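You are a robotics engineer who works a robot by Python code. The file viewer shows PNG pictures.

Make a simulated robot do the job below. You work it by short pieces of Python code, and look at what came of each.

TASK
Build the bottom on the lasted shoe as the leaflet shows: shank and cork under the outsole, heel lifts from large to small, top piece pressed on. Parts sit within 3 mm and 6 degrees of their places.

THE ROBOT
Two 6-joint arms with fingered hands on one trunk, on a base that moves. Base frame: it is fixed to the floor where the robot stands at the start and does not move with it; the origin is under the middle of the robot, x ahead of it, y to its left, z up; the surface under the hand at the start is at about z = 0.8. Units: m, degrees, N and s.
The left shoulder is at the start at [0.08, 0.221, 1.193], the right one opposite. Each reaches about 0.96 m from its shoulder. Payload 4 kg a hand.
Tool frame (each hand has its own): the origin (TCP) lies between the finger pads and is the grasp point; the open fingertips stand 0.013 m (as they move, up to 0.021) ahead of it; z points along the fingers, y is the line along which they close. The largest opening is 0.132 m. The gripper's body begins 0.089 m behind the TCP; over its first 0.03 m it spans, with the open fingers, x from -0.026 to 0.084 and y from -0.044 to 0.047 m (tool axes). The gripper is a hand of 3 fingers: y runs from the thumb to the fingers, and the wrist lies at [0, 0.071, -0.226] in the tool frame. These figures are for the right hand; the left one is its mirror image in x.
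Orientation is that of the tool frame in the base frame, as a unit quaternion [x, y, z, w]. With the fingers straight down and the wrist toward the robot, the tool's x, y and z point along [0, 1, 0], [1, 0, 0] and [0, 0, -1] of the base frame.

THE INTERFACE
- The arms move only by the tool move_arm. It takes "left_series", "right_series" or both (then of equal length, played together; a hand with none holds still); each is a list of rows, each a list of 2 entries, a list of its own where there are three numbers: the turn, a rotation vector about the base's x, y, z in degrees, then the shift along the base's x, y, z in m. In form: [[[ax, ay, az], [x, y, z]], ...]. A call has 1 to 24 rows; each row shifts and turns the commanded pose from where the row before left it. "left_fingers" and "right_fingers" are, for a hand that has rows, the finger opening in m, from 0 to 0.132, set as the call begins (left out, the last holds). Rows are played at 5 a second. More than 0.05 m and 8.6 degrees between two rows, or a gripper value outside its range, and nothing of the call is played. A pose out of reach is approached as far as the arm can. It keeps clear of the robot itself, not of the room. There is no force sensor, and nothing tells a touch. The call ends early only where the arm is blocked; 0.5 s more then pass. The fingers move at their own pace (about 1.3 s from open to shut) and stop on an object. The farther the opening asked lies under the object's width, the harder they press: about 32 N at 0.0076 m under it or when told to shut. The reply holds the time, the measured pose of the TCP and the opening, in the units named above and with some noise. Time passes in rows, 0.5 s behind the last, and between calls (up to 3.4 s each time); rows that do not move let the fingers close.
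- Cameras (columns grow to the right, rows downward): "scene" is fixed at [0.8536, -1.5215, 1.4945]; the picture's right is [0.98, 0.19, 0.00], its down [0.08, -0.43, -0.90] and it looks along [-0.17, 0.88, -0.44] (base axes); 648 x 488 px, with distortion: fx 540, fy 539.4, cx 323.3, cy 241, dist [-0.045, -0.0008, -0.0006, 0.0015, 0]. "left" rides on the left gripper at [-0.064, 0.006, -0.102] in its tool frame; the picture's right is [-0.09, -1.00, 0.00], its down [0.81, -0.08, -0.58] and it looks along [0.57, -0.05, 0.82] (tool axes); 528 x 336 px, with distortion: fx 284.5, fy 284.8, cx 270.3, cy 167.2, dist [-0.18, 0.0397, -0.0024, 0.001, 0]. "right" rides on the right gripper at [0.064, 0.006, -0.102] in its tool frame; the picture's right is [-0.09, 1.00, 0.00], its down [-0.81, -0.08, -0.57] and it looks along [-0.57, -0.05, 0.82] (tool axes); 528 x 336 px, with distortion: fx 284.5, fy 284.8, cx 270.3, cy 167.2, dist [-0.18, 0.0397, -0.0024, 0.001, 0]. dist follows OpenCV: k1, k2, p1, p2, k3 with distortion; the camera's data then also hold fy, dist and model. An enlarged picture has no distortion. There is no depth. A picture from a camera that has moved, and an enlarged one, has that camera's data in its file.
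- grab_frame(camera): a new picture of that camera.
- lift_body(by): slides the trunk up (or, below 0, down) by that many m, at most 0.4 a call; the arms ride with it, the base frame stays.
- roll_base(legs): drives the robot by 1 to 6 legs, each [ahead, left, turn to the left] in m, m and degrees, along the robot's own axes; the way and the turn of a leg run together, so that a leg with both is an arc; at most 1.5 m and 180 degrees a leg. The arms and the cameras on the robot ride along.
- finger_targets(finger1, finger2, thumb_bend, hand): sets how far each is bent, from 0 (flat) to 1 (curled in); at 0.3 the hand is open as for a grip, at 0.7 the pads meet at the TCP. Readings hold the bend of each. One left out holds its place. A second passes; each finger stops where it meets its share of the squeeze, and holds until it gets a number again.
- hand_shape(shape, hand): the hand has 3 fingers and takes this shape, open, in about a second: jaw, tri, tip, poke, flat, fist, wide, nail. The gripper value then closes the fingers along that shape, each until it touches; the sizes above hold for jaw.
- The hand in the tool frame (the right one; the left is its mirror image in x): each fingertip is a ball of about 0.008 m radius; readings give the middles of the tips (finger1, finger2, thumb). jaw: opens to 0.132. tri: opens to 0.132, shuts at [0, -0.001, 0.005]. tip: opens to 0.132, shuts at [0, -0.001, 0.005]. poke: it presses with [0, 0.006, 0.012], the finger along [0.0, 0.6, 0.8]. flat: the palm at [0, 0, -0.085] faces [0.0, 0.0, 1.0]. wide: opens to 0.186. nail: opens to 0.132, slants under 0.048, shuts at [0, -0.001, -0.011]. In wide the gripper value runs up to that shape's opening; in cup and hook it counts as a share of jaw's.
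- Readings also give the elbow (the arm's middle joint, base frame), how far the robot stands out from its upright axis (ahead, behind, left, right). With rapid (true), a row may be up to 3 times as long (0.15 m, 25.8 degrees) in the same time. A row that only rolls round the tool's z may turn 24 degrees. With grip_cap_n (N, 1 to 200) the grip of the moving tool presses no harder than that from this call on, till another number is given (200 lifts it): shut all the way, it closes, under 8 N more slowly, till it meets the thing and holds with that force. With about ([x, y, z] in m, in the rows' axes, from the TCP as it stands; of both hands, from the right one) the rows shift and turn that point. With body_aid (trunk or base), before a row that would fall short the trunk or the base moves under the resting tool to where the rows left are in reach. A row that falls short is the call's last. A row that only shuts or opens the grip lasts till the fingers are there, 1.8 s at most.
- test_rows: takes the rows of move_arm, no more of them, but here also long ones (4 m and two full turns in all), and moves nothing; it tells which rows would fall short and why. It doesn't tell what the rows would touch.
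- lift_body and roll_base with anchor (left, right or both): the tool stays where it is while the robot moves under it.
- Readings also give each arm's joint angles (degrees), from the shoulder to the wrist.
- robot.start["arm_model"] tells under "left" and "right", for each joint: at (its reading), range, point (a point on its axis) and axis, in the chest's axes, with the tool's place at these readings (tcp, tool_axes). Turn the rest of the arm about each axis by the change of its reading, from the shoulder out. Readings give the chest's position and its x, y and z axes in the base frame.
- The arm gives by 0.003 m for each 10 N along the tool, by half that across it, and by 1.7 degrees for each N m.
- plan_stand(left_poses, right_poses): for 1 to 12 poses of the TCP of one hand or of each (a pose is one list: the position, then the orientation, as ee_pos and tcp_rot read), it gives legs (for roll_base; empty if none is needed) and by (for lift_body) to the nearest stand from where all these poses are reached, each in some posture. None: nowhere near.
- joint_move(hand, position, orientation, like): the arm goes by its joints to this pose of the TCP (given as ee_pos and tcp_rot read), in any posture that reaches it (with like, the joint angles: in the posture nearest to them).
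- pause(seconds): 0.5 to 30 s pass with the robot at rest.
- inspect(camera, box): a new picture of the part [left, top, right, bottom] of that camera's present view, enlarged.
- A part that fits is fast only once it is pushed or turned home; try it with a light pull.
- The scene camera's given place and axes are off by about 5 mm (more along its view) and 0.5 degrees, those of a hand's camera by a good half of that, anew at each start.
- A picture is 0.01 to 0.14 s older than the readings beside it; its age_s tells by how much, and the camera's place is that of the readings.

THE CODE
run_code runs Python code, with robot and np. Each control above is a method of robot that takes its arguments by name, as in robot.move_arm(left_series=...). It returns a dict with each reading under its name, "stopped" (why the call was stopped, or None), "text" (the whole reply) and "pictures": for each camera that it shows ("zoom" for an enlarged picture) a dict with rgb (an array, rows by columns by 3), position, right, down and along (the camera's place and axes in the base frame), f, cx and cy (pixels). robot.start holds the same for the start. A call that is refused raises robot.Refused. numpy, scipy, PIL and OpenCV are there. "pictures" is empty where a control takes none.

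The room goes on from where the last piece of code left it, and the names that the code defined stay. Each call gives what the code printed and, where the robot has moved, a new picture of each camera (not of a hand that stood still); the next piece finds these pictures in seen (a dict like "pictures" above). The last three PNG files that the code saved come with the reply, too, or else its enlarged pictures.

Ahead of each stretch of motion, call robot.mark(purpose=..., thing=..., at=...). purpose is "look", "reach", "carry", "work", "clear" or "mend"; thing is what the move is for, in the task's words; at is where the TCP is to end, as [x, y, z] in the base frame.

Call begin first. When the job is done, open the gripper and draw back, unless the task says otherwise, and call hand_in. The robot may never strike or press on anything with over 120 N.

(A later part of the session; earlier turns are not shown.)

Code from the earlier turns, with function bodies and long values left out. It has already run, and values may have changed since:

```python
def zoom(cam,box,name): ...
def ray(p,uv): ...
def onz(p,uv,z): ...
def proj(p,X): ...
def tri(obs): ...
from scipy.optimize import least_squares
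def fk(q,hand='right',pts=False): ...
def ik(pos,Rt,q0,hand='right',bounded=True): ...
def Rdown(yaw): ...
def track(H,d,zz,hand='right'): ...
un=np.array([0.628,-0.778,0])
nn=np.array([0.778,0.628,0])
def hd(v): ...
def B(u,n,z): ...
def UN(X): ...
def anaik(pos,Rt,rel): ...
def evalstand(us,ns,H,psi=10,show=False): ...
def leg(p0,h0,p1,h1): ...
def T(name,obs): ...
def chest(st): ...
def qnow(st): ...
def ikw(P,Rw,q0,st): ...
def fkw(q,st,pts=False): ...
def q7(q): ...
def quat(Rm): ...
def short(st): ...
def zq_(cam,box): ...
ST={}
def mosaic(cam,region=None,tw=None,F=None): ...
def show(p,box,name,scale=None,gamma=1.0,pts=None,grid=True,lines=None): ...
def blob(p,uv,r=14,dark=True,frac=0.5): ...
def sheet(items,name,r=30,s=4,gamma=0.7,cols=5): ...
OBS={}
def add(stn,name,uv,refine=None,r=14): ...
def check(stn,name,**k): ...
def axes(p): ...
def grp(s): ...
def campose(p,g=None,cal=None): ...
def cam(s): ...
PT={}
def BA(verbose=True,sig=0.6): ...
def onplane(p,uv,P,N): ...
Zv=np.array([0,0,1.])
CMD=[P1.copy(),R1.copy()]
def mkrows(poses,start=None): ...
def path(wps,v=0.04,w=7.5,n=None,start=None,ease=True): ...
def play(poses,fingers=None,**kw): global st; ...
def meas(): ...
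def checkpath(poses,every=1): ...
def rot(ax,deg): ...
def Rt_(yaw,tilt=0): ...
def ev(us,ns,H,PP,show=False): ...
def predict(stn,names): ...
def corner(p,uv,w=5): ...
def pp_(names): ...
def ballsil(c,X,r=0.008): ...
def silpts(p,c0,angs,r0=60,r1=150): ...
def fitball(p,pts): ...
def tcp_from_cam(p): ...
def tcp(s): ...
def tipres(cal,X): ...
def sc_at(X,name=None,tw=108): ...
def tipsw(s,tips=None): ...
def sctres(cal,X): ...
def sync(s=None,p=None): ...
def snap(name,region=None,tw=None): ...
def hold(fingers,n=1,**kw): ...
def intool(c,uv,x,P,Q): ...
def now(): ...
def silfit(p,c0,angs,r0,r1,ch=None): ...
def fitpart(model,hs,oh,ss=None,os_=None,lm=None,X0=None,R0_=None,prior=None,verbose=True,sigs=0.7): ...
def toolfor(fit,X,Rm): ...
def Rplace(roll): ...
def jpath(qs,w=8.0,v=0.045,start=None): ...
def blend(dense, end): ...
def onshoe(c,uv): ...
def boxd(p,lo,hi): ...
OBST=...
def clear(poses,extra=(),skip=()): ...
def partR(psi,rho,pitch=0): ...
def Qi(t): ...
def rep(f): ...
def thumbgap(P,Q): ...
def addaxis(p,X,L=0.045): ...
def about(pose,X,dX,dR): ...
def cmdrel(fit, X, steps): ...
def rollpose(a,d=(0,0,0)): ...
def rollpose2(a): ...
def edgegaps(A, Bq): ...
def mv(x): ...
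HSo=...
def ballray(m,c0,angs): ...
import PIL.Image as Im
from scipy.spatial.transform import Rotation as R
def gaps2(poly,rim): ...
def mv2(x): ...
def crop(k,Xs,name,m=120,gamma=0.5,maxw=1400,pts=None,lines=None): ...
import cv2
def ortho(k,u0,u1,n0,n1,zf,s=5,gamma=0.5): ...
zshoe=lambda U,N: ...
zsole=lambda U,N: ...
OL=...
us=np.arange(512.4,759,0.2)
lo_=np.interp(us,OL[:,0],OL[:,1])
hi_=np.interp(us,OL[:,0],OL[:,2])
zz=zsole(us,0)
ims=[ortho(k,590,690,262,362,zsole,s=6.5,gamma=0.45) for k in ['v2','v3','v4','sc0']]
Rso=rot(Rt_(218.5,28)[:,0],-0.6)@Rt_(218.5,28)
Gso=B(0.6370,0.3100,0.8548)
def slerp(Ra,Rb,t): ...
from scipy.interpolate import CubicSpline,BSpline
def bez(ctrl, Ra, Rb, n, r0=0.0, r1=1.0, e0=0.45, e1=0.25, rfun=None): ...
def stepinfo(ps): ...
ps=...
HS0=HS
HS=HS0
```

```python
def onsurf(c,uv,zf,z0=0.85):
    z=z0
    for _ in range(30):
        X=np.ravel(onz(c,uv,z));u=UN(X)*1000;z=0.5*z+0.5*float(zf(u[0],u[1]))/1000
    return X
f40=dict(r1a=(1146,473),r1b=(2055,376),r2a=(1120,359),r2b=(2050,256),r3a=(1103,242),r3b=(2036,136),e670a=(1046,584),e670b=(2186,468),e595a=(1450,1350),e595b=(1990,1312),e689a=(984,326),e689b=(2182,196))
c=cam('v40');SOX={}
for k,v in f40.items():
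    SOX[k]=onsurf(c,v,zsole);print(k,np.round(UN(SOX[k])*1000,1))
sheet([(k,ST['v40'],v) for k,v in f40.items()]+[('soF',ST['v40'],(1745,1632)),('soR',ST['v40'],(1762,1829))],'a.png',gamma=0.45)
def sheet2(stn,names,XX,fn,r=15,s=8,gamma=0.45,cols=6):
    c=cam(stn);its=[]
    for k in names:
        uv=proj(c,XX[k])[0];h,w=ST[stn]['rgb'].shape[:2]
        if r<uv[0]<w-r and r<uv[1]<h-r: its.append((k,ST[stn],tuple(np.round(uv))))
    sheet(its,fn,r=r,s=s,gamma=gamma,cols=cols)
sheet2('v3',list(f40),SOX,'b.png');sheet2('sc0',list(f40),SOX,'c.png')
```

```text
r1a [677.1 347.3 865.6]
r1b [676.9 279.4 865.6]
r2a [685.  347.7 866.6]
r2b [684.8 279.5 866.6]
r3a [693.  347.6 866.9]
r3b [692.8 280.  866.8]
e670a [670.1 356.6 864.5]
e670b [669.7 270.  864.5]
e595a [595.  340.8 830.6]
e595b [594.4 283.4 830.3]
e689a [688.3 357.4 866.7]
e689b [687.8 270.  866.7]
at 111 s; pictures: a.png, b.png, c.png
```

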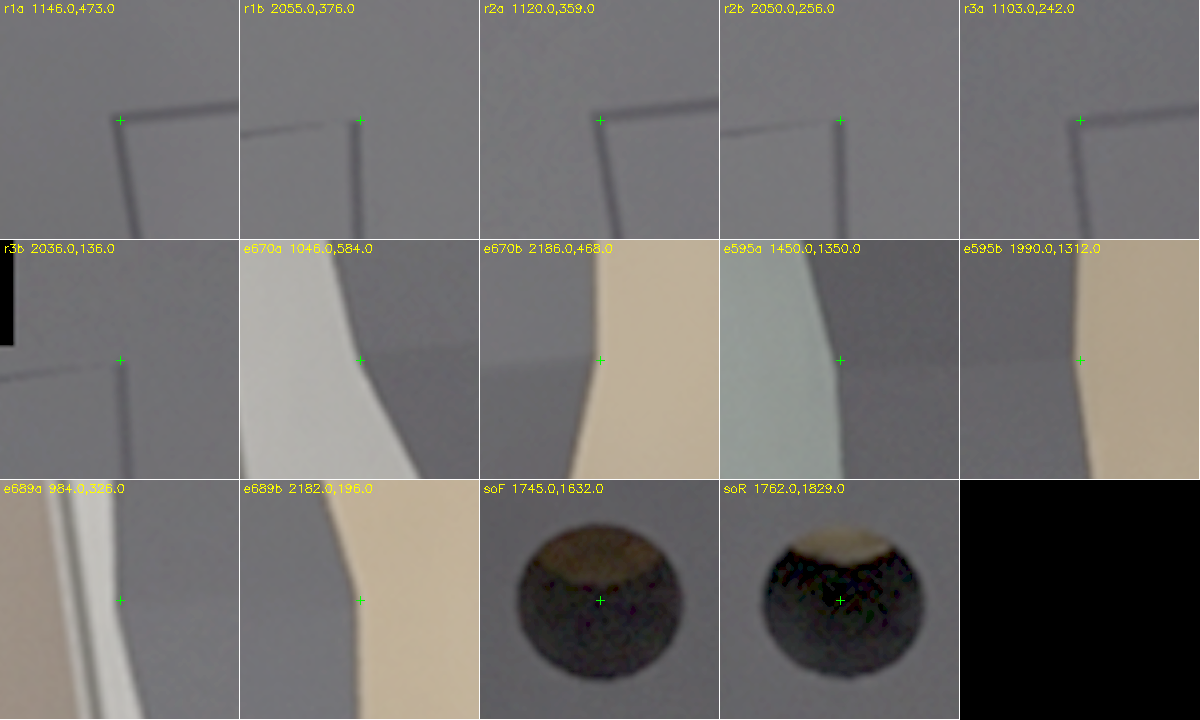

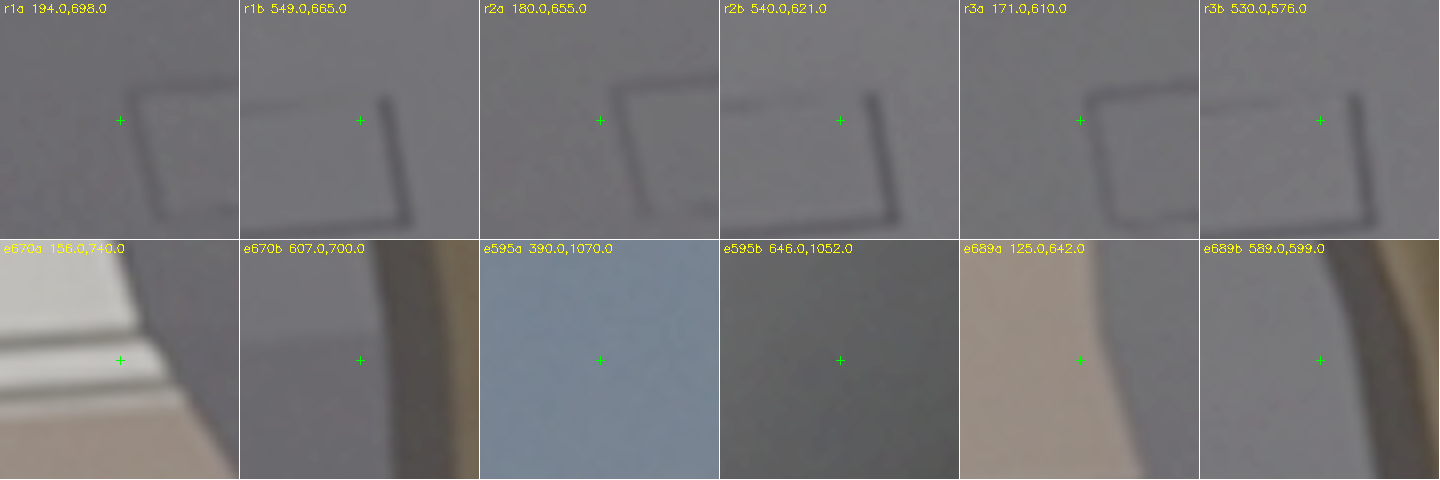

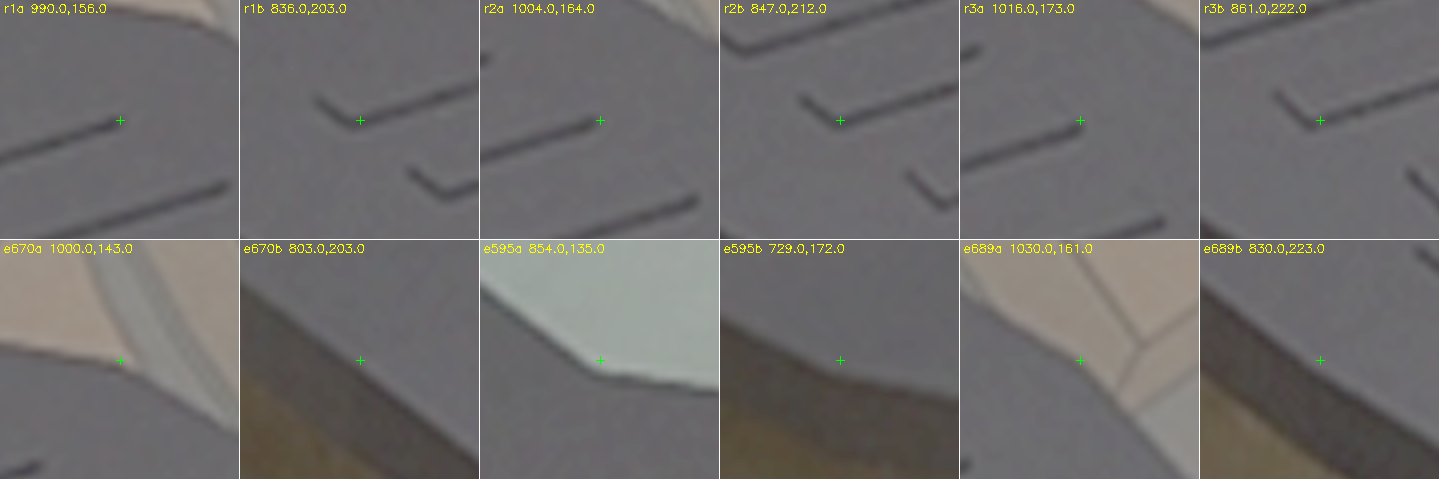

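```python
P40=dict(r1a=(1144.2,472.2),r1b=(2053.5,376.2),r2a=(1119,357.8),r2b=(2050,256.5),r3a=(1101.2,242.5),r3b=(2036.2,137.2),e670a=(1045.5,583.2),e670b=(2185,466.5),e595a=(1449.5,1351.2),e595b=(1989,1312.2),e689a=(983,326.7),e689b=(2181.5,196),soF=(1745,1632.5),soR=(1762.7,1829.7))
P3=dict(r1a=(195.2,694.4),r1b=(551.9,662.1),r2a=(181.9,651),r2b=(543.7,617.7),r3a=(172.1,607),r3b=(534.2,572.9),e670a=(158.9,736.9),e670b=(609.9,696.9),e689a=(127.5,638.9),e689b=(592.6,595.9))
Ps=dict(r1a=(990,156.1),r1b=(835,203.7),r2a=(1003.7,164.1),r2b=(846.5,212.6),r3a=(1016.1,174.2),r3b=(859.7,222.9),e595a=(853.4,136.7),e595b=(728.4,173.7))
for s_,D in (('v40',P40),('v3',P3),('sc0',Ps)):
    for k,v in D.items(): add(s_,k,v)
BA(verbose=False)
for k in P40: print(k,np.round(UN(PT[k])*1000,1))
Pq,Qq=tcp('v40');print('tcp',np.round(UN(Pq)*1000,1))
sheet2('v4',['e595a','e595b'],PT,'a.png');sheet2('v2',list(P40),PT,'b.png');sheet2('sc40',list(P40),PT,'c.png')
```

```text
r1a [677.6 346.8 865.8]
r1b [677.3 278.9 865.7]
r2a [685.6 347.2 866.7]
r2b [685.2 278.9 866.6]
r3a [693.5 347.3 866.9]
r3b [693.3 279.4 866.8]
e670a [670.6 356.1 864.6]
e670b [670.2 269.4 864.6]
e595a [595.  340.6 829.7]
e595b [594.6 282.9 829.8]
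e689a [688.7 356.9 866.9]
e689b [688.3 269.4 866.6]
soF [558.9 311.9 826.9]
soR [534.9 312.  826.8]
tcp [636.1 309.4 854.1]
at 111 s; pictures: a.png, b.png, c.png
```

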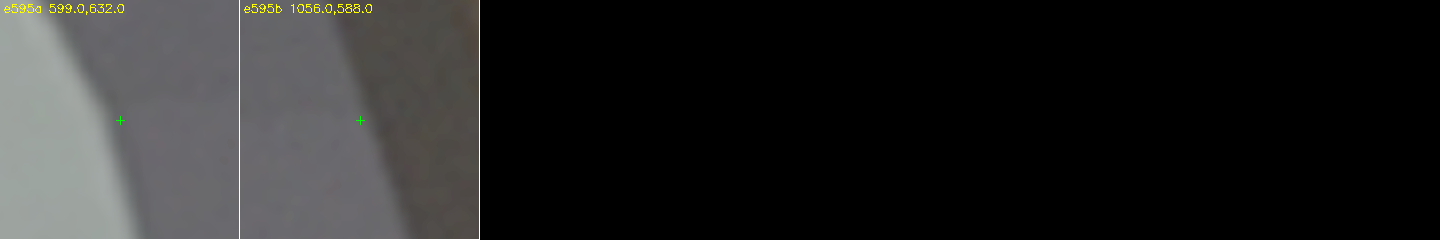

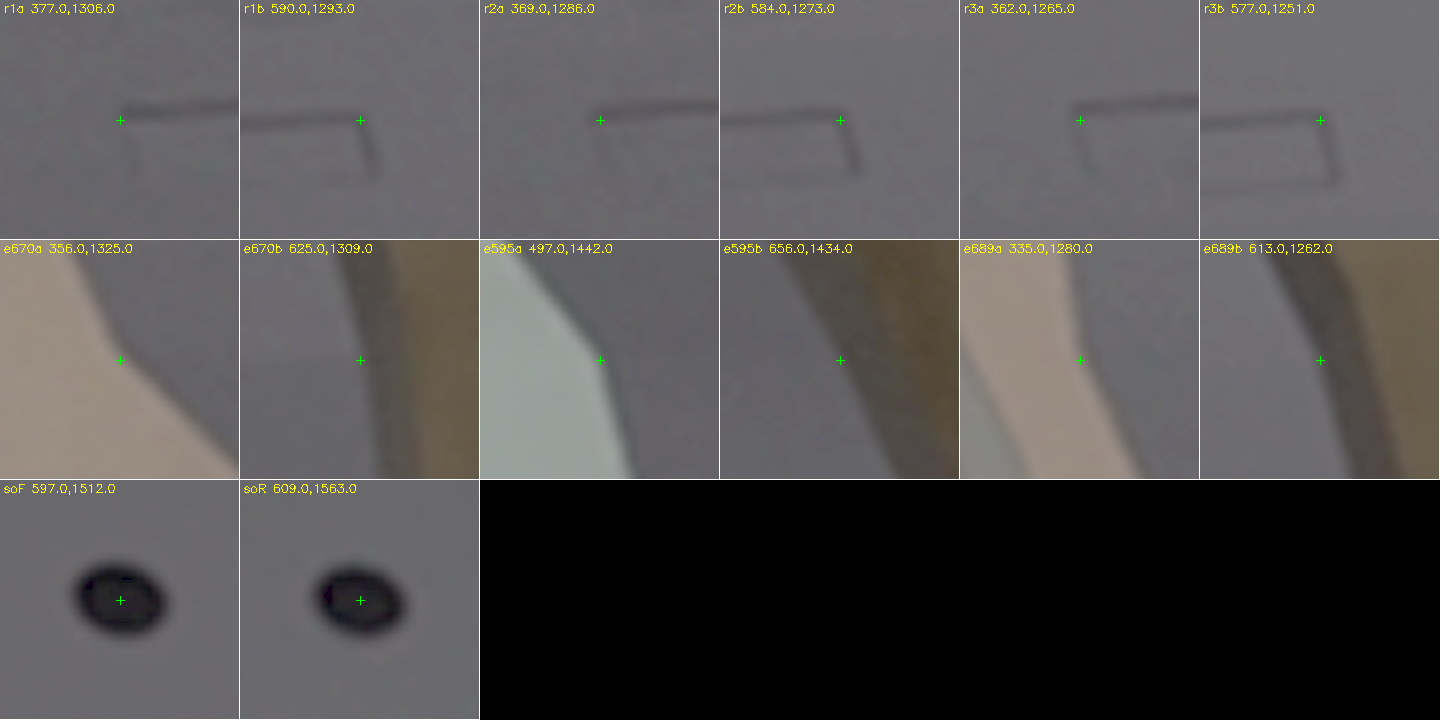

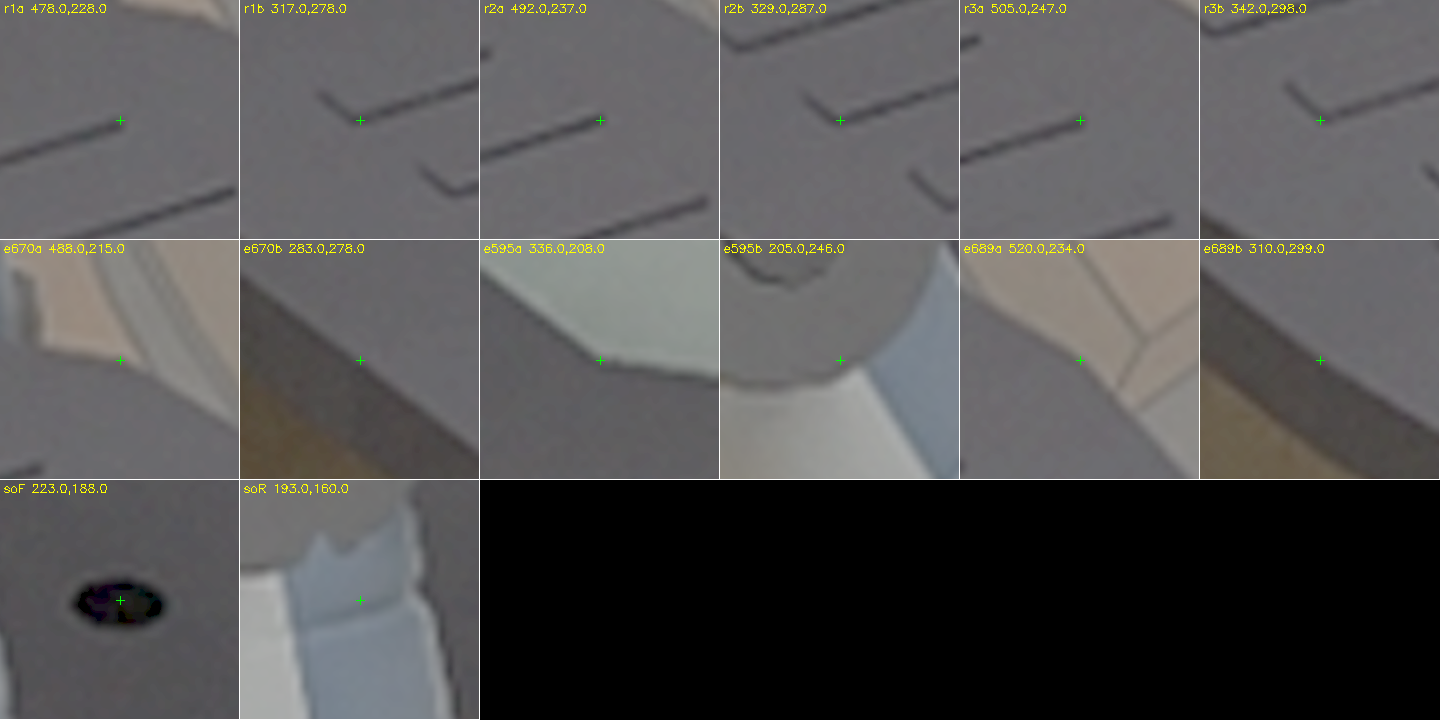

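```python
SON=list(P40)
SOC=(PT['soR']+PT['soF'])/2
SOM={k:PT[k]-SOC for k in SON}
hold(0.055,grip_cap_n=6)
snap('v41',(130,0,430,336)); sc_at(B(0.63,0.31,0.85),'sc41')
Im.fromarray((255*(ST['v41']['rgb']/255.)**0.7).astype(np.uint8)).resize((ST['v41']['rgb'].shape[1]*2//3,ST['v41']['rgb'].shape[0]*2//3),Im.LANCZOS).save('a.png')
show(ST['sc41'],(0,0,648,488),'b.png',scale=2,gamma=0.6)
```

```text
t 113.2 stopped None UN [0.6357 0.3098 0.8539] rot [ 0.2832 -0.3765 -0.8821] yaw 218.14 grip 0.0674 q [ 26.6  15.3  76.9 -13.  -46.6 157.8] H 1.4325
   tips [[0.0118, 0.0427, 0.0058], [-0.0124, 0.0388, 0.0052], [-0.0001, -0.043, 0.0034]] [0.49, 0.51, 0.49] | 
   meas-cmd mm(u,n,z) [-1.08 -0.05 -0.9 ] deg [-0.08 -0.1  -0.07]
v41 (1889, 1763, 3) tcp [635.888  309.5679 853.9207] cmd [636.7885 309.8971 854.8   ]
at 113 s; pictures: scene, right, a.png, b.png
```

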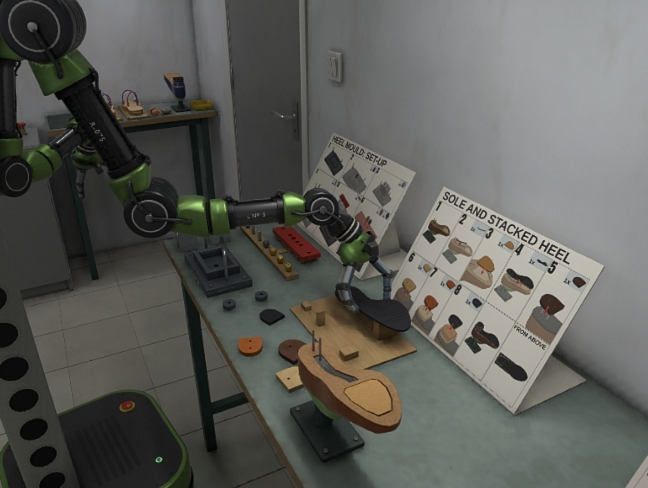

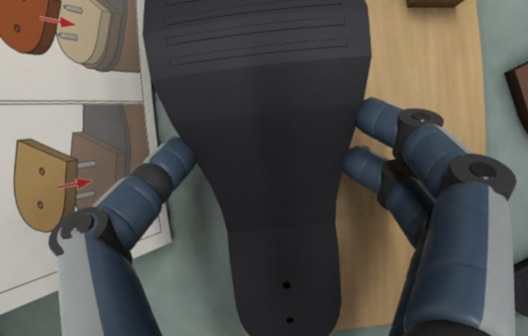

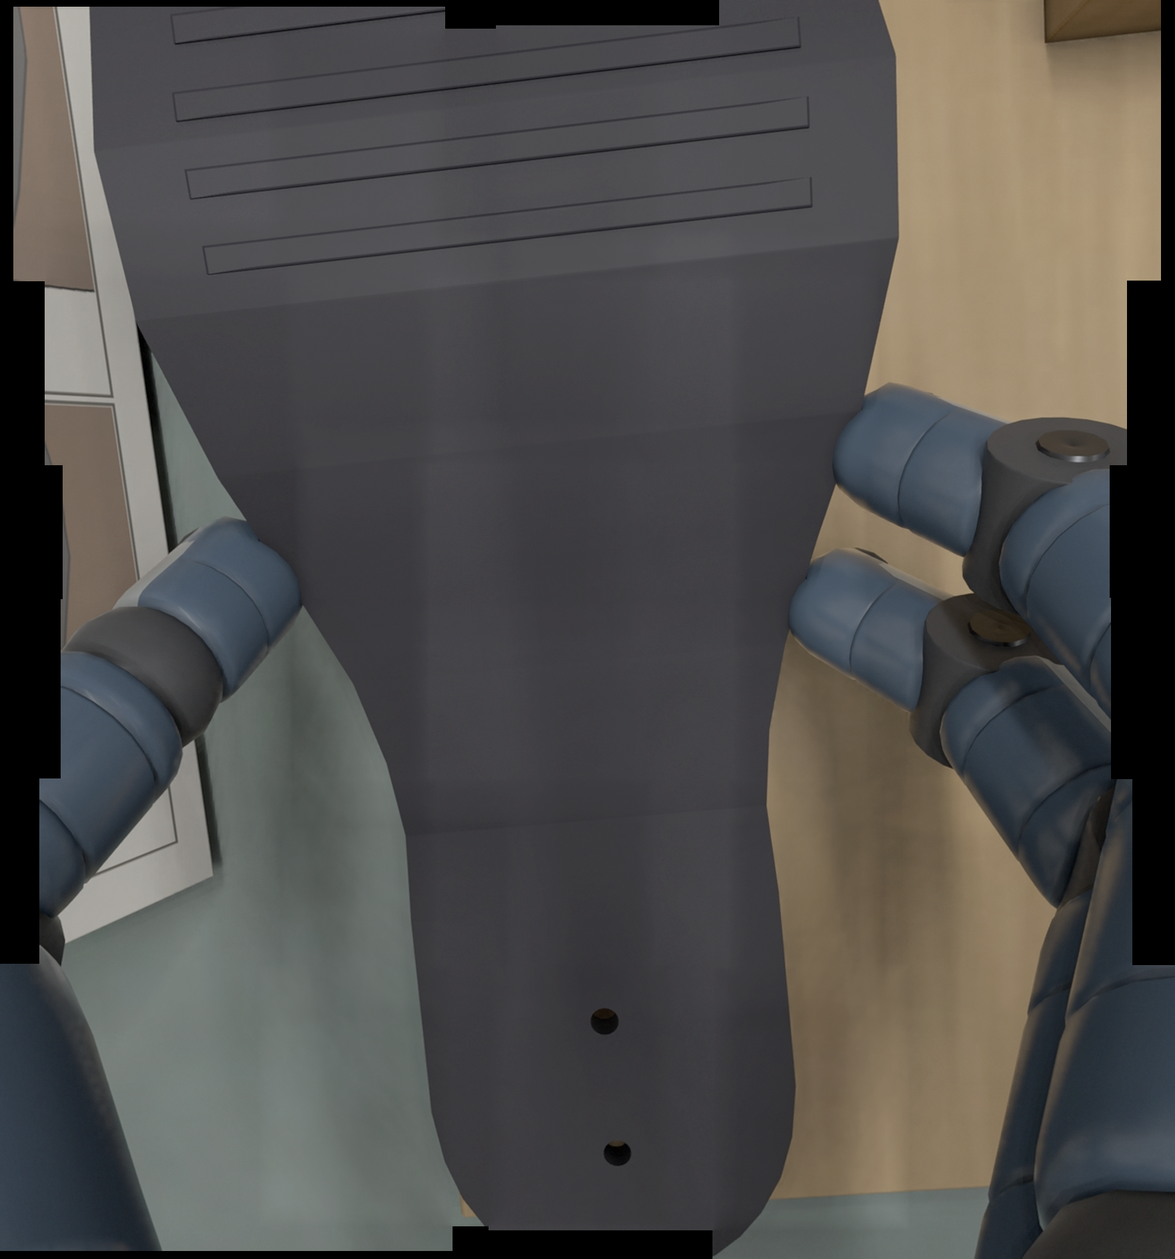

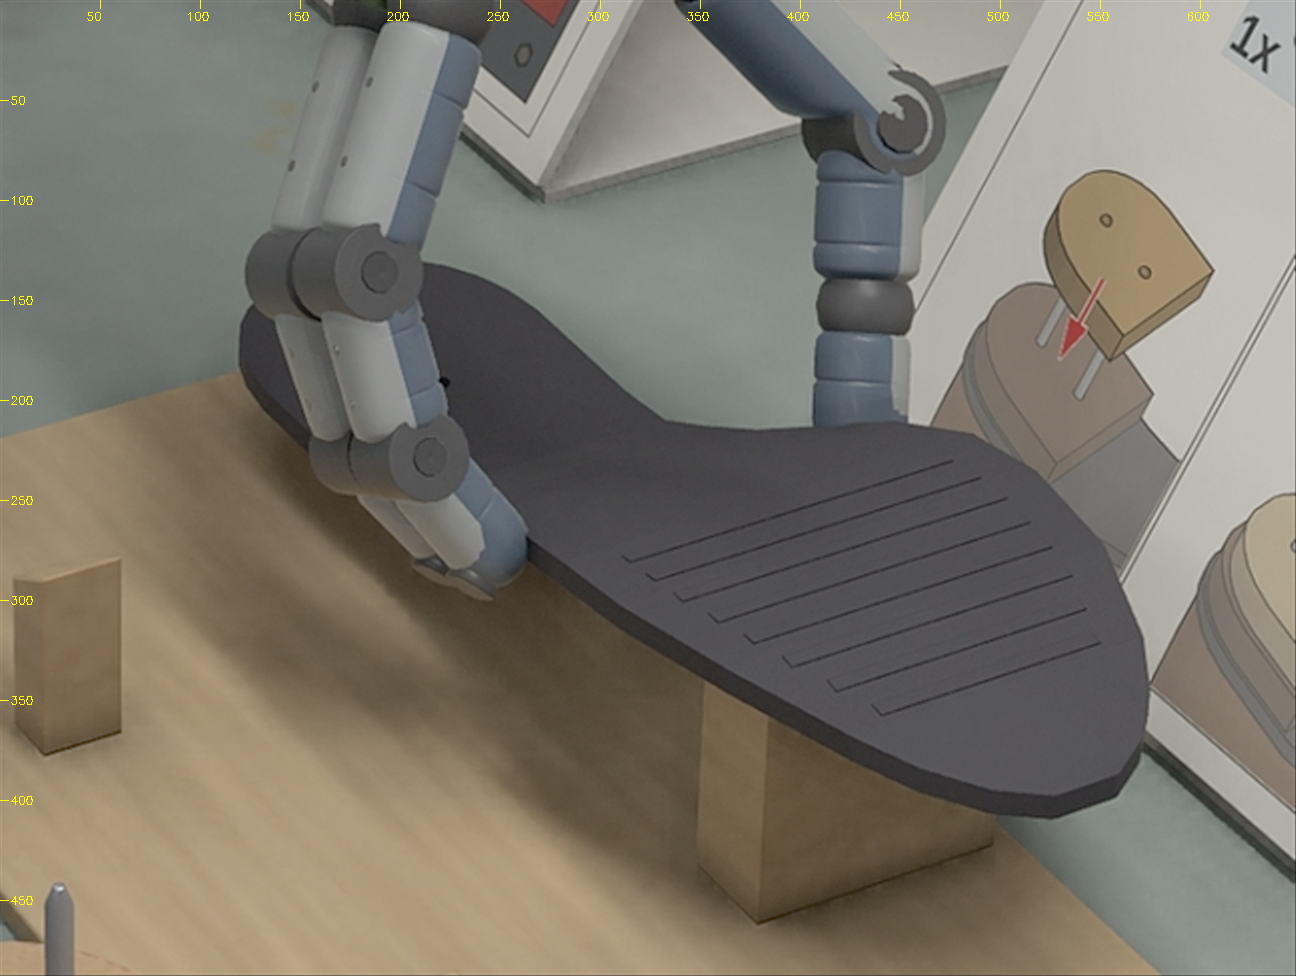

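```python
def gray(k):
    p=ST[k]
    if '_g' not in p:
        g=np.log(p['rgb'].astype(np.float32).mean(2)+4);p['_g']=cv2.GaussianBlur(g,(0,0),1.0)
    return p['_g']
def tm(sa,uva,sb,guess=None,r=32,srch=45):
    A=gray(sa);Bm=gray(sb)
    if guess is None: guess=np.array(uva)+[ST[sb]['cx']-ST[sa]['cx'],ST[sb]['cy']-ST[sa]['cy']]
    Tp=cv2.getRectSubPix(A,(2*r+1,2*r+1),(float(uva[0]),float(uva[1])))
    g=np.round(guess);W=cv2.getRectSubPix(Bm,(2*(r+srch)+1,)*2,(float(g[0]),float(g[1])))
    M=cv2.matchTemplate(W,Tp,cv2.TM_CCOEFF_NORMED);y,x=np.unravel_index(np.argmax(M),M.shape)
    d=np.array([x,y],float)
    if 0<x<M.shape[1]-1 and 0<y<M.shape[0]-1:
        gx=(M[y,x+1]-M[y,x-1])/2;gy=(M[y+1,x]-M[y-1,x])/2
        H=np.array([[M[y,x+1]-2*M[y,x]+M[y,x-1],(M[y+1,x+1]-M[y+1,x-1]-M[y-1,x+1]+M[y-1,x-1])/4],[0,M[y+1,x]-2*M[y,x]+M[y-1,x]]]);H[1,0]=H[0,1]
        dd=-np.linalg.solve(H,[gx,gy])
        if np.abs(dd).max()<1.5:d+=dd
    return g+d-srch,float(M.max())
def trackall(sa,D,sb,guess=None,**k):
    out={};
    for n_,uv in D.items():
        q,s=tm(sa,uv,sb,None if guess is None else guess[n_],**k);out[n_]=q;print(n_,np.round(q,1),round(s,2),end=' | ')
    print();return out
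O41=trackall('v40',{k:P40[k] for k in ['r1a','r1b','r2a','r2b','r3a','r3b','soF','soR','e670b','e595b','e595a']},'v41')
sheet([(k,ST['v41'],v) for k,v in O41.items()],'a.png',gamma=0.45,cols=6)
```

```text
r1a [303.7 369.4] 0.91 | r1b [1216.   265.5] 0.98 | r2a [277.8 254.6] 0.96 | r2b [1212.   145.2] 0.99 | r3a [259.3 138.8] 0.97 | r3b [1219.   89.] 0.33 | soF [ 906.9 1532.2] 1.0 | soR [ 925.9 1729.9] 1.0 | e670b [1348.   355.3] 1.0 | e595b [1149.8 1208.7] 1.0 | e595a [ 609.  1252.9] 1.0 |
at 113 s; pictures: a.png
```

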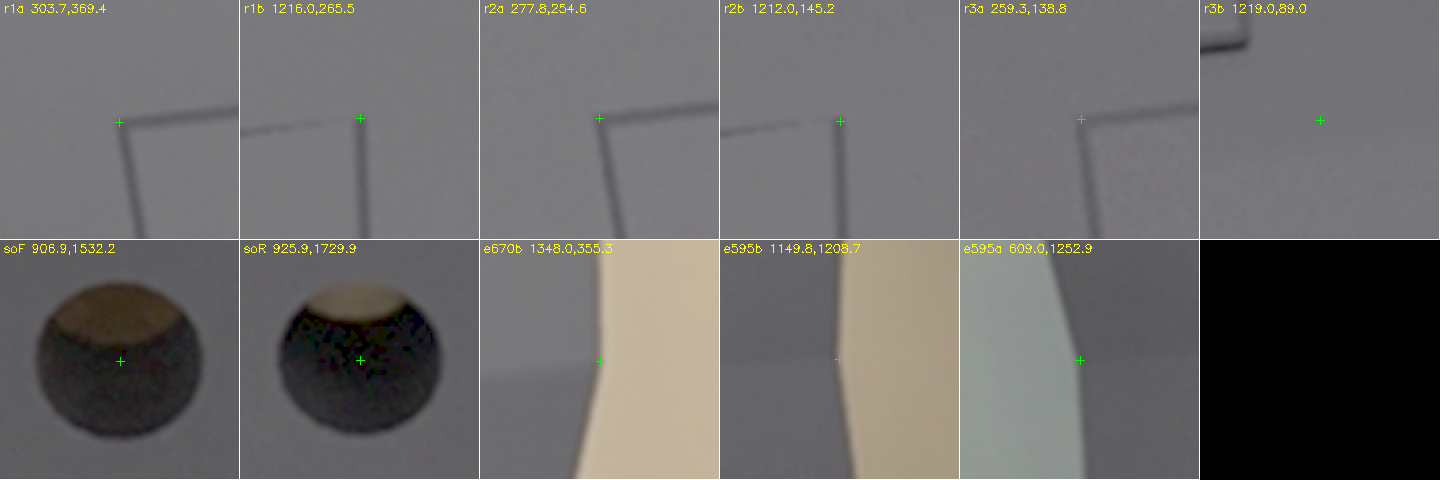

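```python
def pnp(model,stn,obs,X0,R0):
    c=cam(stn);ks=list(obs);M=np.array([model[k] for k in ks]);U=np.array([obs[k] for k in ks])
    def f(x): return (proj(c,X0+x[:3]/1000+M@(R.from_rotvec(np.radians(x[3:])).as_matrix()@R0).T)-U).ravel()
    r=least_squares(f,np.zeros(6),loss='soft_l1');X=X0+r.x[:3]/1000;Rm=R.from_rotvec(np.radians(r.x[3:])).as_matrix()@R0
    Pq,Qq=tcp(stn)
    return dict(X=X,R=Rm,Xt=Qq.T@(X-Pq),Rt=Qq.T@Rm,P=Pq,Q=Qq,rms=np.sqrt(np.mean(r.fun**2)))
UNZ=np.array([un,nn,[0,0,1.]])
def rvu(Rm): return np.round(UNZ@np.degrees(R.from_matrix(Rm).as_rotvec()),2)
del O41['r3b']
g41=pnp(SOM,'v41',O41,SOC,np.eye(3))
print('holes mid',np.round(UN(g41['X'])*1000,2),'rot',rvu(g41['R']),g41['rms'])
robot.mark(purpose="carry",thing="outsole",at=[float(x) for x in np.round(B(0.930,0.074,0.970),4)])
ps=[[CMD[0]+np.array([0,0,dz]),CMD[1]] for dz in (0.003,0.008,0.011)]
play(ps)
snap('v42',(130,0,430,336)); sc_at(B(0.63,0.31,0.85),'sc42')
O42=trackall('v41',O41,'v42')
g42=pnp(SOM,'v42',O42,g41['X']+[0,0,0.011],g41['R'])
print('holes mid',np.round(UN(g42['X'])*1000,2),'rot',rvu(g42['R']),g42['rms'])
GP=B(0.641,0.311,0.851)-SOC
def drift(ga,gb):
    Qq=ga['Q'];print('grip point moved (u,n,z mm)',np.round(UNZ@Qq@((gb['Xt']+gb['Rt']@GP)-(ga['Xt']+ga['Rt']@GP))*1000,2),'holes',np.round(UNZ@Qq@(gb['Xt']-ga['Xt'])*1000,2),'rot',rvu(Qq@gb['Rt']@ga['Rt'].T@Qq.T))
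drift(g41,g42)
show(ST['sc42'],(0,0,648,488),'b.png',scale=2,gamma=0.6)
```

```text
holes mid [547.49 309.1  826.85] rot [-0.03  0.01  0.55] 0.16413725791156508
t 114.1 stopped None UN [0.6369 0.3091 0.8646] rot [ 0.2832 -0.3765 -0.8821] yaw 218.14 grip 0.0674 q [ 26.7  15.1  78.8 -12.5 -48.4 157.1] H 1.4325
   tips [[0.0118, 0.0427, 0.0058], [-0.0124, 0.0388, 0.0052], [-0.0001, -0.043, 0.0034]] [0.49, 0.51, 0.49] | 
   meas-cmd mm(u,n,z) [ 0.14 -0.77 -1.2 ] deg [-0.08 -0.1  -0.07]
v42 (1889, 1763, 3) tcp [636.7976 310.6893 865.5344] cmd [636.7885 309.8971 865.8   ]
r1a [303.2 368.9] 0.99 | r1b [1214.3  265.3] 0.98 | r2a [277.4 254.2] 0.98 | r2b [1210.2  145.1] 0.99 | r3a [259.  138.7] 0.98 | soF [ 906.1 1532.3] 0.99 | soR [ 925.2 1730.5] 0.98 | e670b [1346.  355.] 1.0 | e595b [1148.7 1208.6] 1.0 | e595a [ 608.2 1252.5] 1.0 | 
holes mid [548.4  310.46 838.58] rot [0.08 0.13 0.48] 0.15792232841366532
grip point moved (u,n,z mm) [ 0.06  0.09 -0.09] holes [0.02 0.1  0.06] rot [-0.01  0.09 -0.01]
at 114 s; pictures: scene, right, b.png
```

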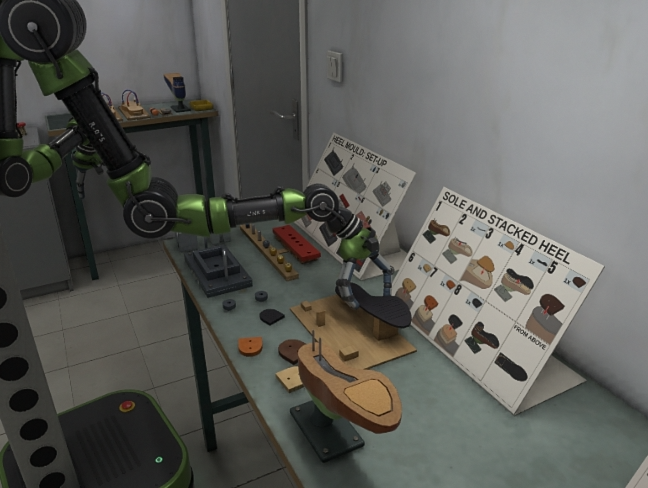

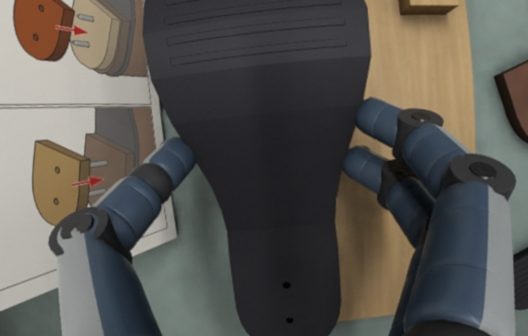

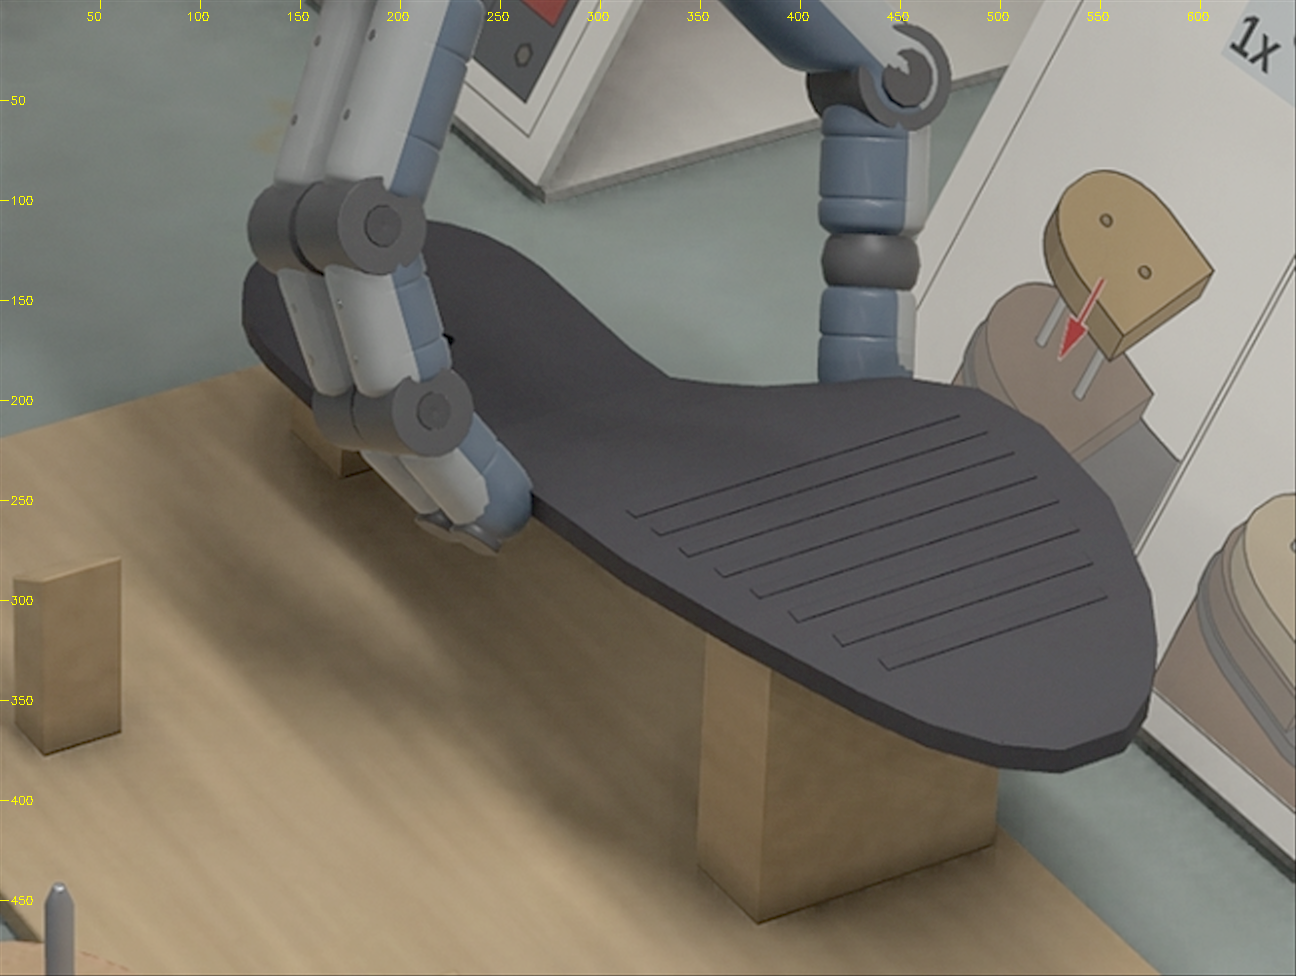

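```python
PM0=(PT['pinR']+PT['pinF'])/2
print('pins',np.round(UN(PT['pinR'])*1000,2),np.round(UN(PT['pinF'])*1000,2))
Rgoal=rot(Zv,-0.2)
def toolpose(g,X,Rm):
    Qq=Rm@g['Rt'].T;return [X-Qq@g['Xt'],Qq]
hov=toolpose(g42,PM0+[0,0,0.011],Rgoal)
print(np.round(UN(hov[0])*1000,1))
ps=bez([CMD[0],CMD[0]+[0,0,0.07],B(0.76,0.27,1.05),B(0.90,0.13,1.065),hov[0]+[0,0,0.035],hov[0]],CMD[1],hov[1],17,e0=0.4,e1=0.2)
OLX=np.array([B(u/1000,n_/1000,(float(zsole(u,0))-5)/1000)-SOC for u,a,b in OL for n_ in (a,(a+b)/2,b)])
def partclear(ps,g,pts):
    res={}
    for i,(Pq,Qq) in enumerate(ps):
        W=UN(Pq+(g['Xt']+pts@g['Rt'].T)@Qq.T)
        for k,(a,b) in OBST.items():
            d=np.linalg.norm(np.maximum(0,np.maximum(np.array(a)-W,W-np.array(b))),axis=1).min()
            if k not in res or d<res[k][0]: res[k]=(round(float(d),3),i)
    return res
for q in ps: print(np.round(UN(q[0])*1000,1))
print([s[0] for s in stepinfo(ps)])
print(partclear(ps,g42,OLX))
checkpath(ps,every=3)
```

```text
pins [828.29  75.83 980.62] [852.21  75.7  980.64]
[ 928.6   75.  1018.8]
[637.6 309.6 879.5]
[643.  307.8 904.4]
[657.1 302.6 935.1]
[676.5 294.8 962.1]
[699.3 284.8 985.5]
[ 724.1  272.6 1005.6]
[ 750.   258.  1022.6]
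[ 776.1  240.8 1036.2]
[ 802.   221.  1046.6]
[ 827.3  199.  1053.7]
[ 851.6  175.3 1057.9]
[ 874.6  150.1 1059.6]
[ 896.2  123.6 1059.1]
[ 915.7   96.2 1053.6]
[ 925.8   79.9 1040. ]
[ 928.4   75.4 1025.6]
[ 928.6   75.  1018.8]
[np.float64(13.7), np.float64(25.6), np.float64(34.1), np.float64(34.2), np.float64(34.2), np.float64(34.2), np.float64(34.2), np.float64(34.2), np.float64(34.2), np.float64(34.2), np.float64(34.2), np.float64(34.2), np.float64(34.2), np.float64(34.1), np.float64(23.5), np.float64(15.3), np.float64(6.8)]
{'bench': (0.047, 0), 'heel': (0.046, 16), 'waist': (0.032, 16), 'fore': (0.024, 16), 'pins': (0.005, 16), 'post': (0.065, 0), 'pegs': (0.136, 0), 'mould': (0.212, 0), 'leaf': (0.04, 0), 'leaf2': (0.065, 0), 'leaf3': (0.115, 0)}
0 [0.6376 0.3096 0.8795] [ 27.  15.  81. -12. -50. 156.] err 0.0 margin 15.9
3 [0.6765 0.2948 0.9621] [ 32.  16.  93.  -6. -63. 148.] err 0.0 margin 23.9
6 [0.75   0.258  1.0226] [ 42.  20.  99.   1. -72. 138.] err 0.0 margin 33.9
9 [0.8273 0.199  1.0537] [ 53.  22. 101.  10. -77. 129.] err 0.0 margin 37.8
12 [0.8962 0.1236 1.0591] [ 65.  23. 101.  18. -80. 119.] err 0.0 margin 35.0
15 [0.9284 0.0754 1.0256] [ 72.  21.  97.  23. -77. 111.] err 0.0 margin 35.0
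16 [0.9286 0.075  1.0188] [ 72.  21.  97.  23. -76. 111.] err 0.0 margin 34.9
at 114 s; pictures: none, as the robot has not moved
```

```python
play(ps)
snap('v43',(130,0,430,336)); sc_at(B(0.895,0.076,0.99),'sc43')
O43=trackall('v42',O42,'v43')
g43=pnp(SOM,'v43',O43,PM0+[0,0,0.011],Rgoal)
print('holes mid',np.round(UN(g43['X'])*1000,2),'rot',rvu(g43['R']),g43['rms'])
drift(g42,g43)
Im.fromarray((255*(ST['v43']['rgb']/255.)**0.7).astype(np.uint8)).resize((ST['v43']['rgb'].shape[1]*2//3,ST['v43']['rgb'].shape[0]*2//3),Im.LANCZOS).save('a.png')
show(ST['sc43'],(0,0,648,488),'b.png',scale=2,gamma=0.6)
```

```text
t 118.0 stopped None UN [0.9296 0.0759 1.0195] rot [ 0.2765 -0.3857 -0.8802] yaw 217.14 grip 0.0673 q [ 71.8  20.7  96.8  22.9 -76.2 111.3] H 1.4329
   tips [[0.0118, 0.0427, 0.0058], [-0.0124, 0.0388, 0.0052], [-0.0001, -0.043, 0.0034]] [0.49, 0.51, 0.49] | 
   meas-cmd mm(u,n,z) [0.99 0.87 0.71] deg [-0.14 -0.17 -0.25]
v43 (1889, 1763, 3) tcp [ 930.0332   76.5652 1017.3819] cmd [ 928.5819   74.9798 1018.7894]
r1a [302.7 363.3] 0.96 | r1b [1212.8  260.6] 0.91 | r2a [277.  248.6] 0.97 | r2b [1208.8  140.5] 0.93 | r3a [258.8 133.1] 0.95 | soF [ 903.8 1529.7] 0.91 | soR [ 922.6 1727.6] 0.99 | e670b [1344.3  350.2] 1.0 | e595b [1147.1 1205.4] 1.0 | e595a [ 606.9 1248.2] 1.0 | 
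holes mid [842.11  77.77 990.13] rot [-0.35  0.01 -0.5 ] 0.21437755641065656
grip point moved (u,n,z mm) [ 0.41  0.11 -0.11] holes [0.38 0.23 0.01] rot [-0.12  0.07 -0.1 ]
at 118 s; pictures: scene, right, a.png, b.png
```

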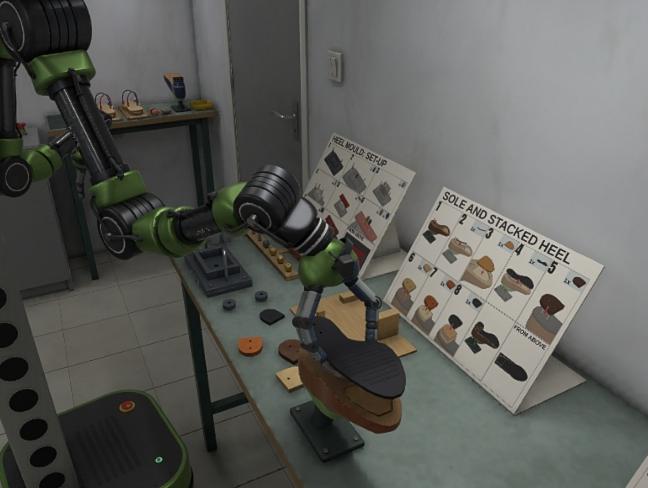

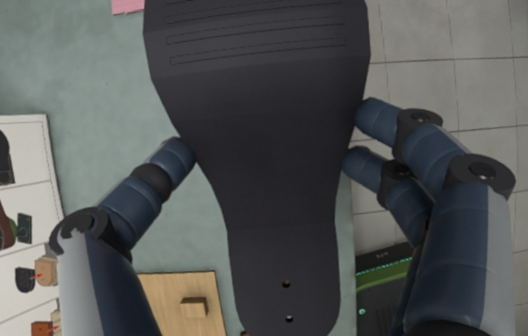

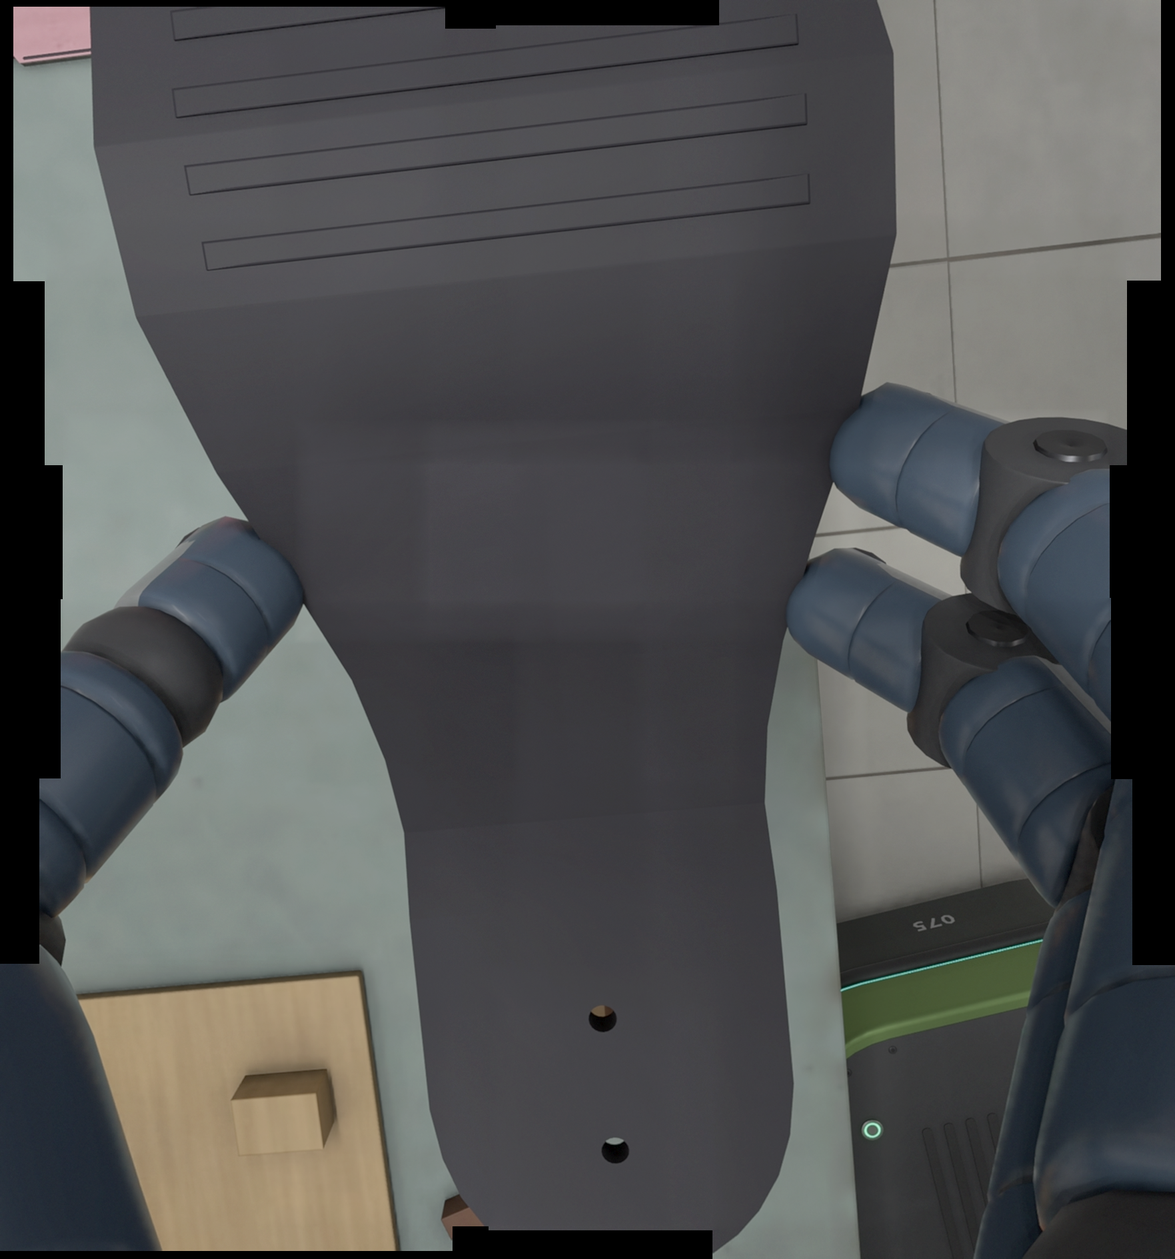

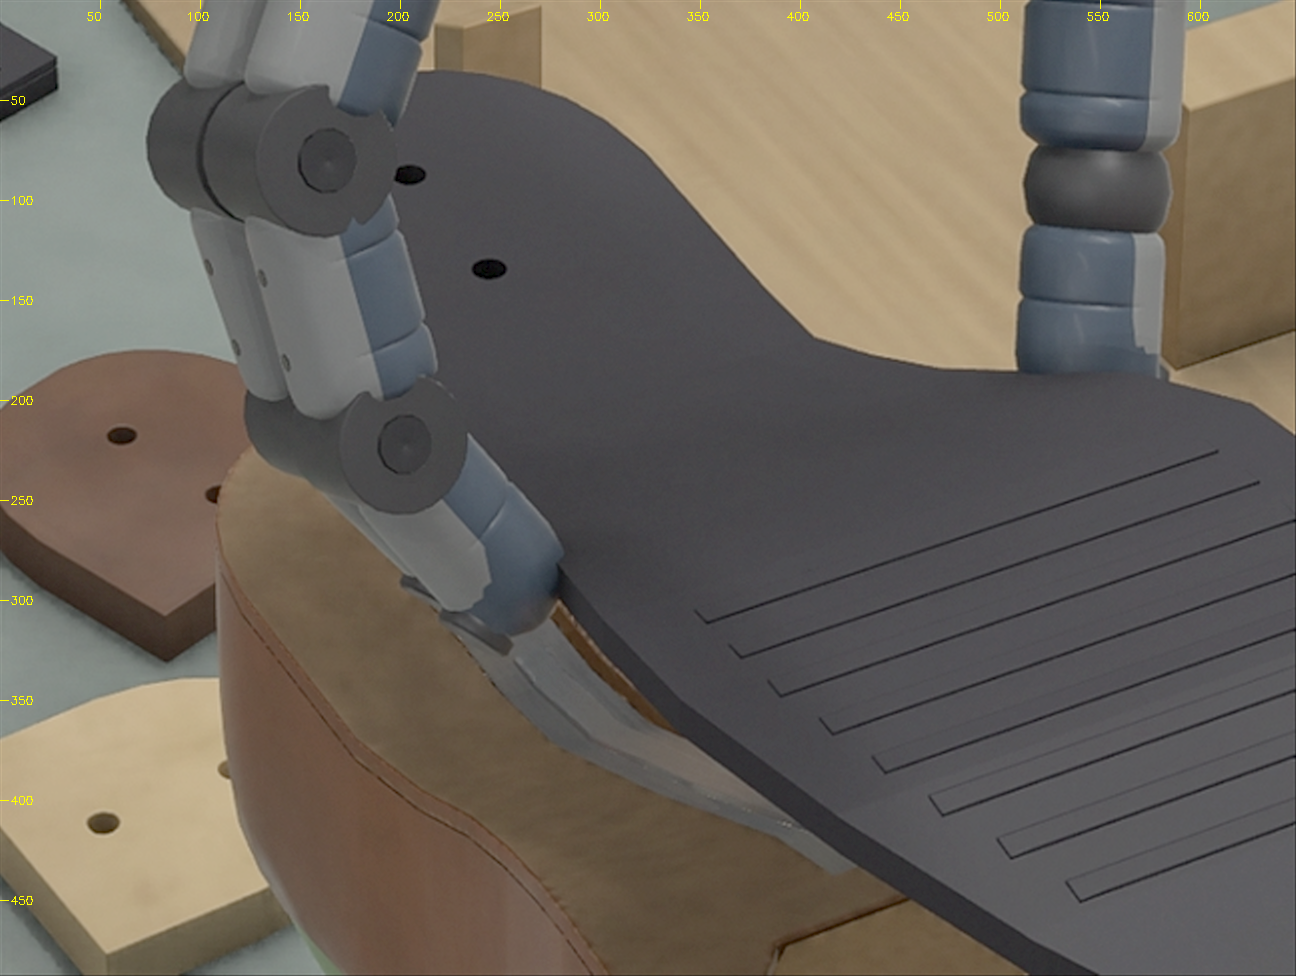

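```python
S43=dict(soF=(244.6,134.3),soR=(204.3,87.2),r1b=(353,311.5),r1a=(609,225.3),r2b=(370.7,329),r2a=(629.3,241),r3b=(390.7,348),e595a=(407,168.5))
sheet([(k,ST['sc43'],v) for k,v in S43.items()]+[('bdB',ST['v43'],(543,1460))],'a.png',r=15,s=8,gamma=0.45,cols=5)
print(predict('v43',['bdB','pinF','pinR','brA','brB']))
sheet([(k,ST['v43'],O43[k]) for k in ['soF','soR']]+[('bdB',ST['v43'],(543,1460)),('br',ST['v43'],(668,1805)),('bdB v3',ST['v3'],OBS['bdB']['v3']),('bdB v7',ST['v7'],OBS['bdB']['v7'])],'b.png',r=30,s=6,gamma=0.45,cols=3)
```

```text
{'bdB': array([ 539.9862, 1470.8623]), 'pinF': array([ 919.3085, 1499.2241]), 'pinR': array([ 938.5443, 1686.5234]), 'brA': array([ 663.379 , 1837.9717]), 'brB': array([ 865.6517, 1750.9407])}
at 118 s; pictures: a.png, b.png
```

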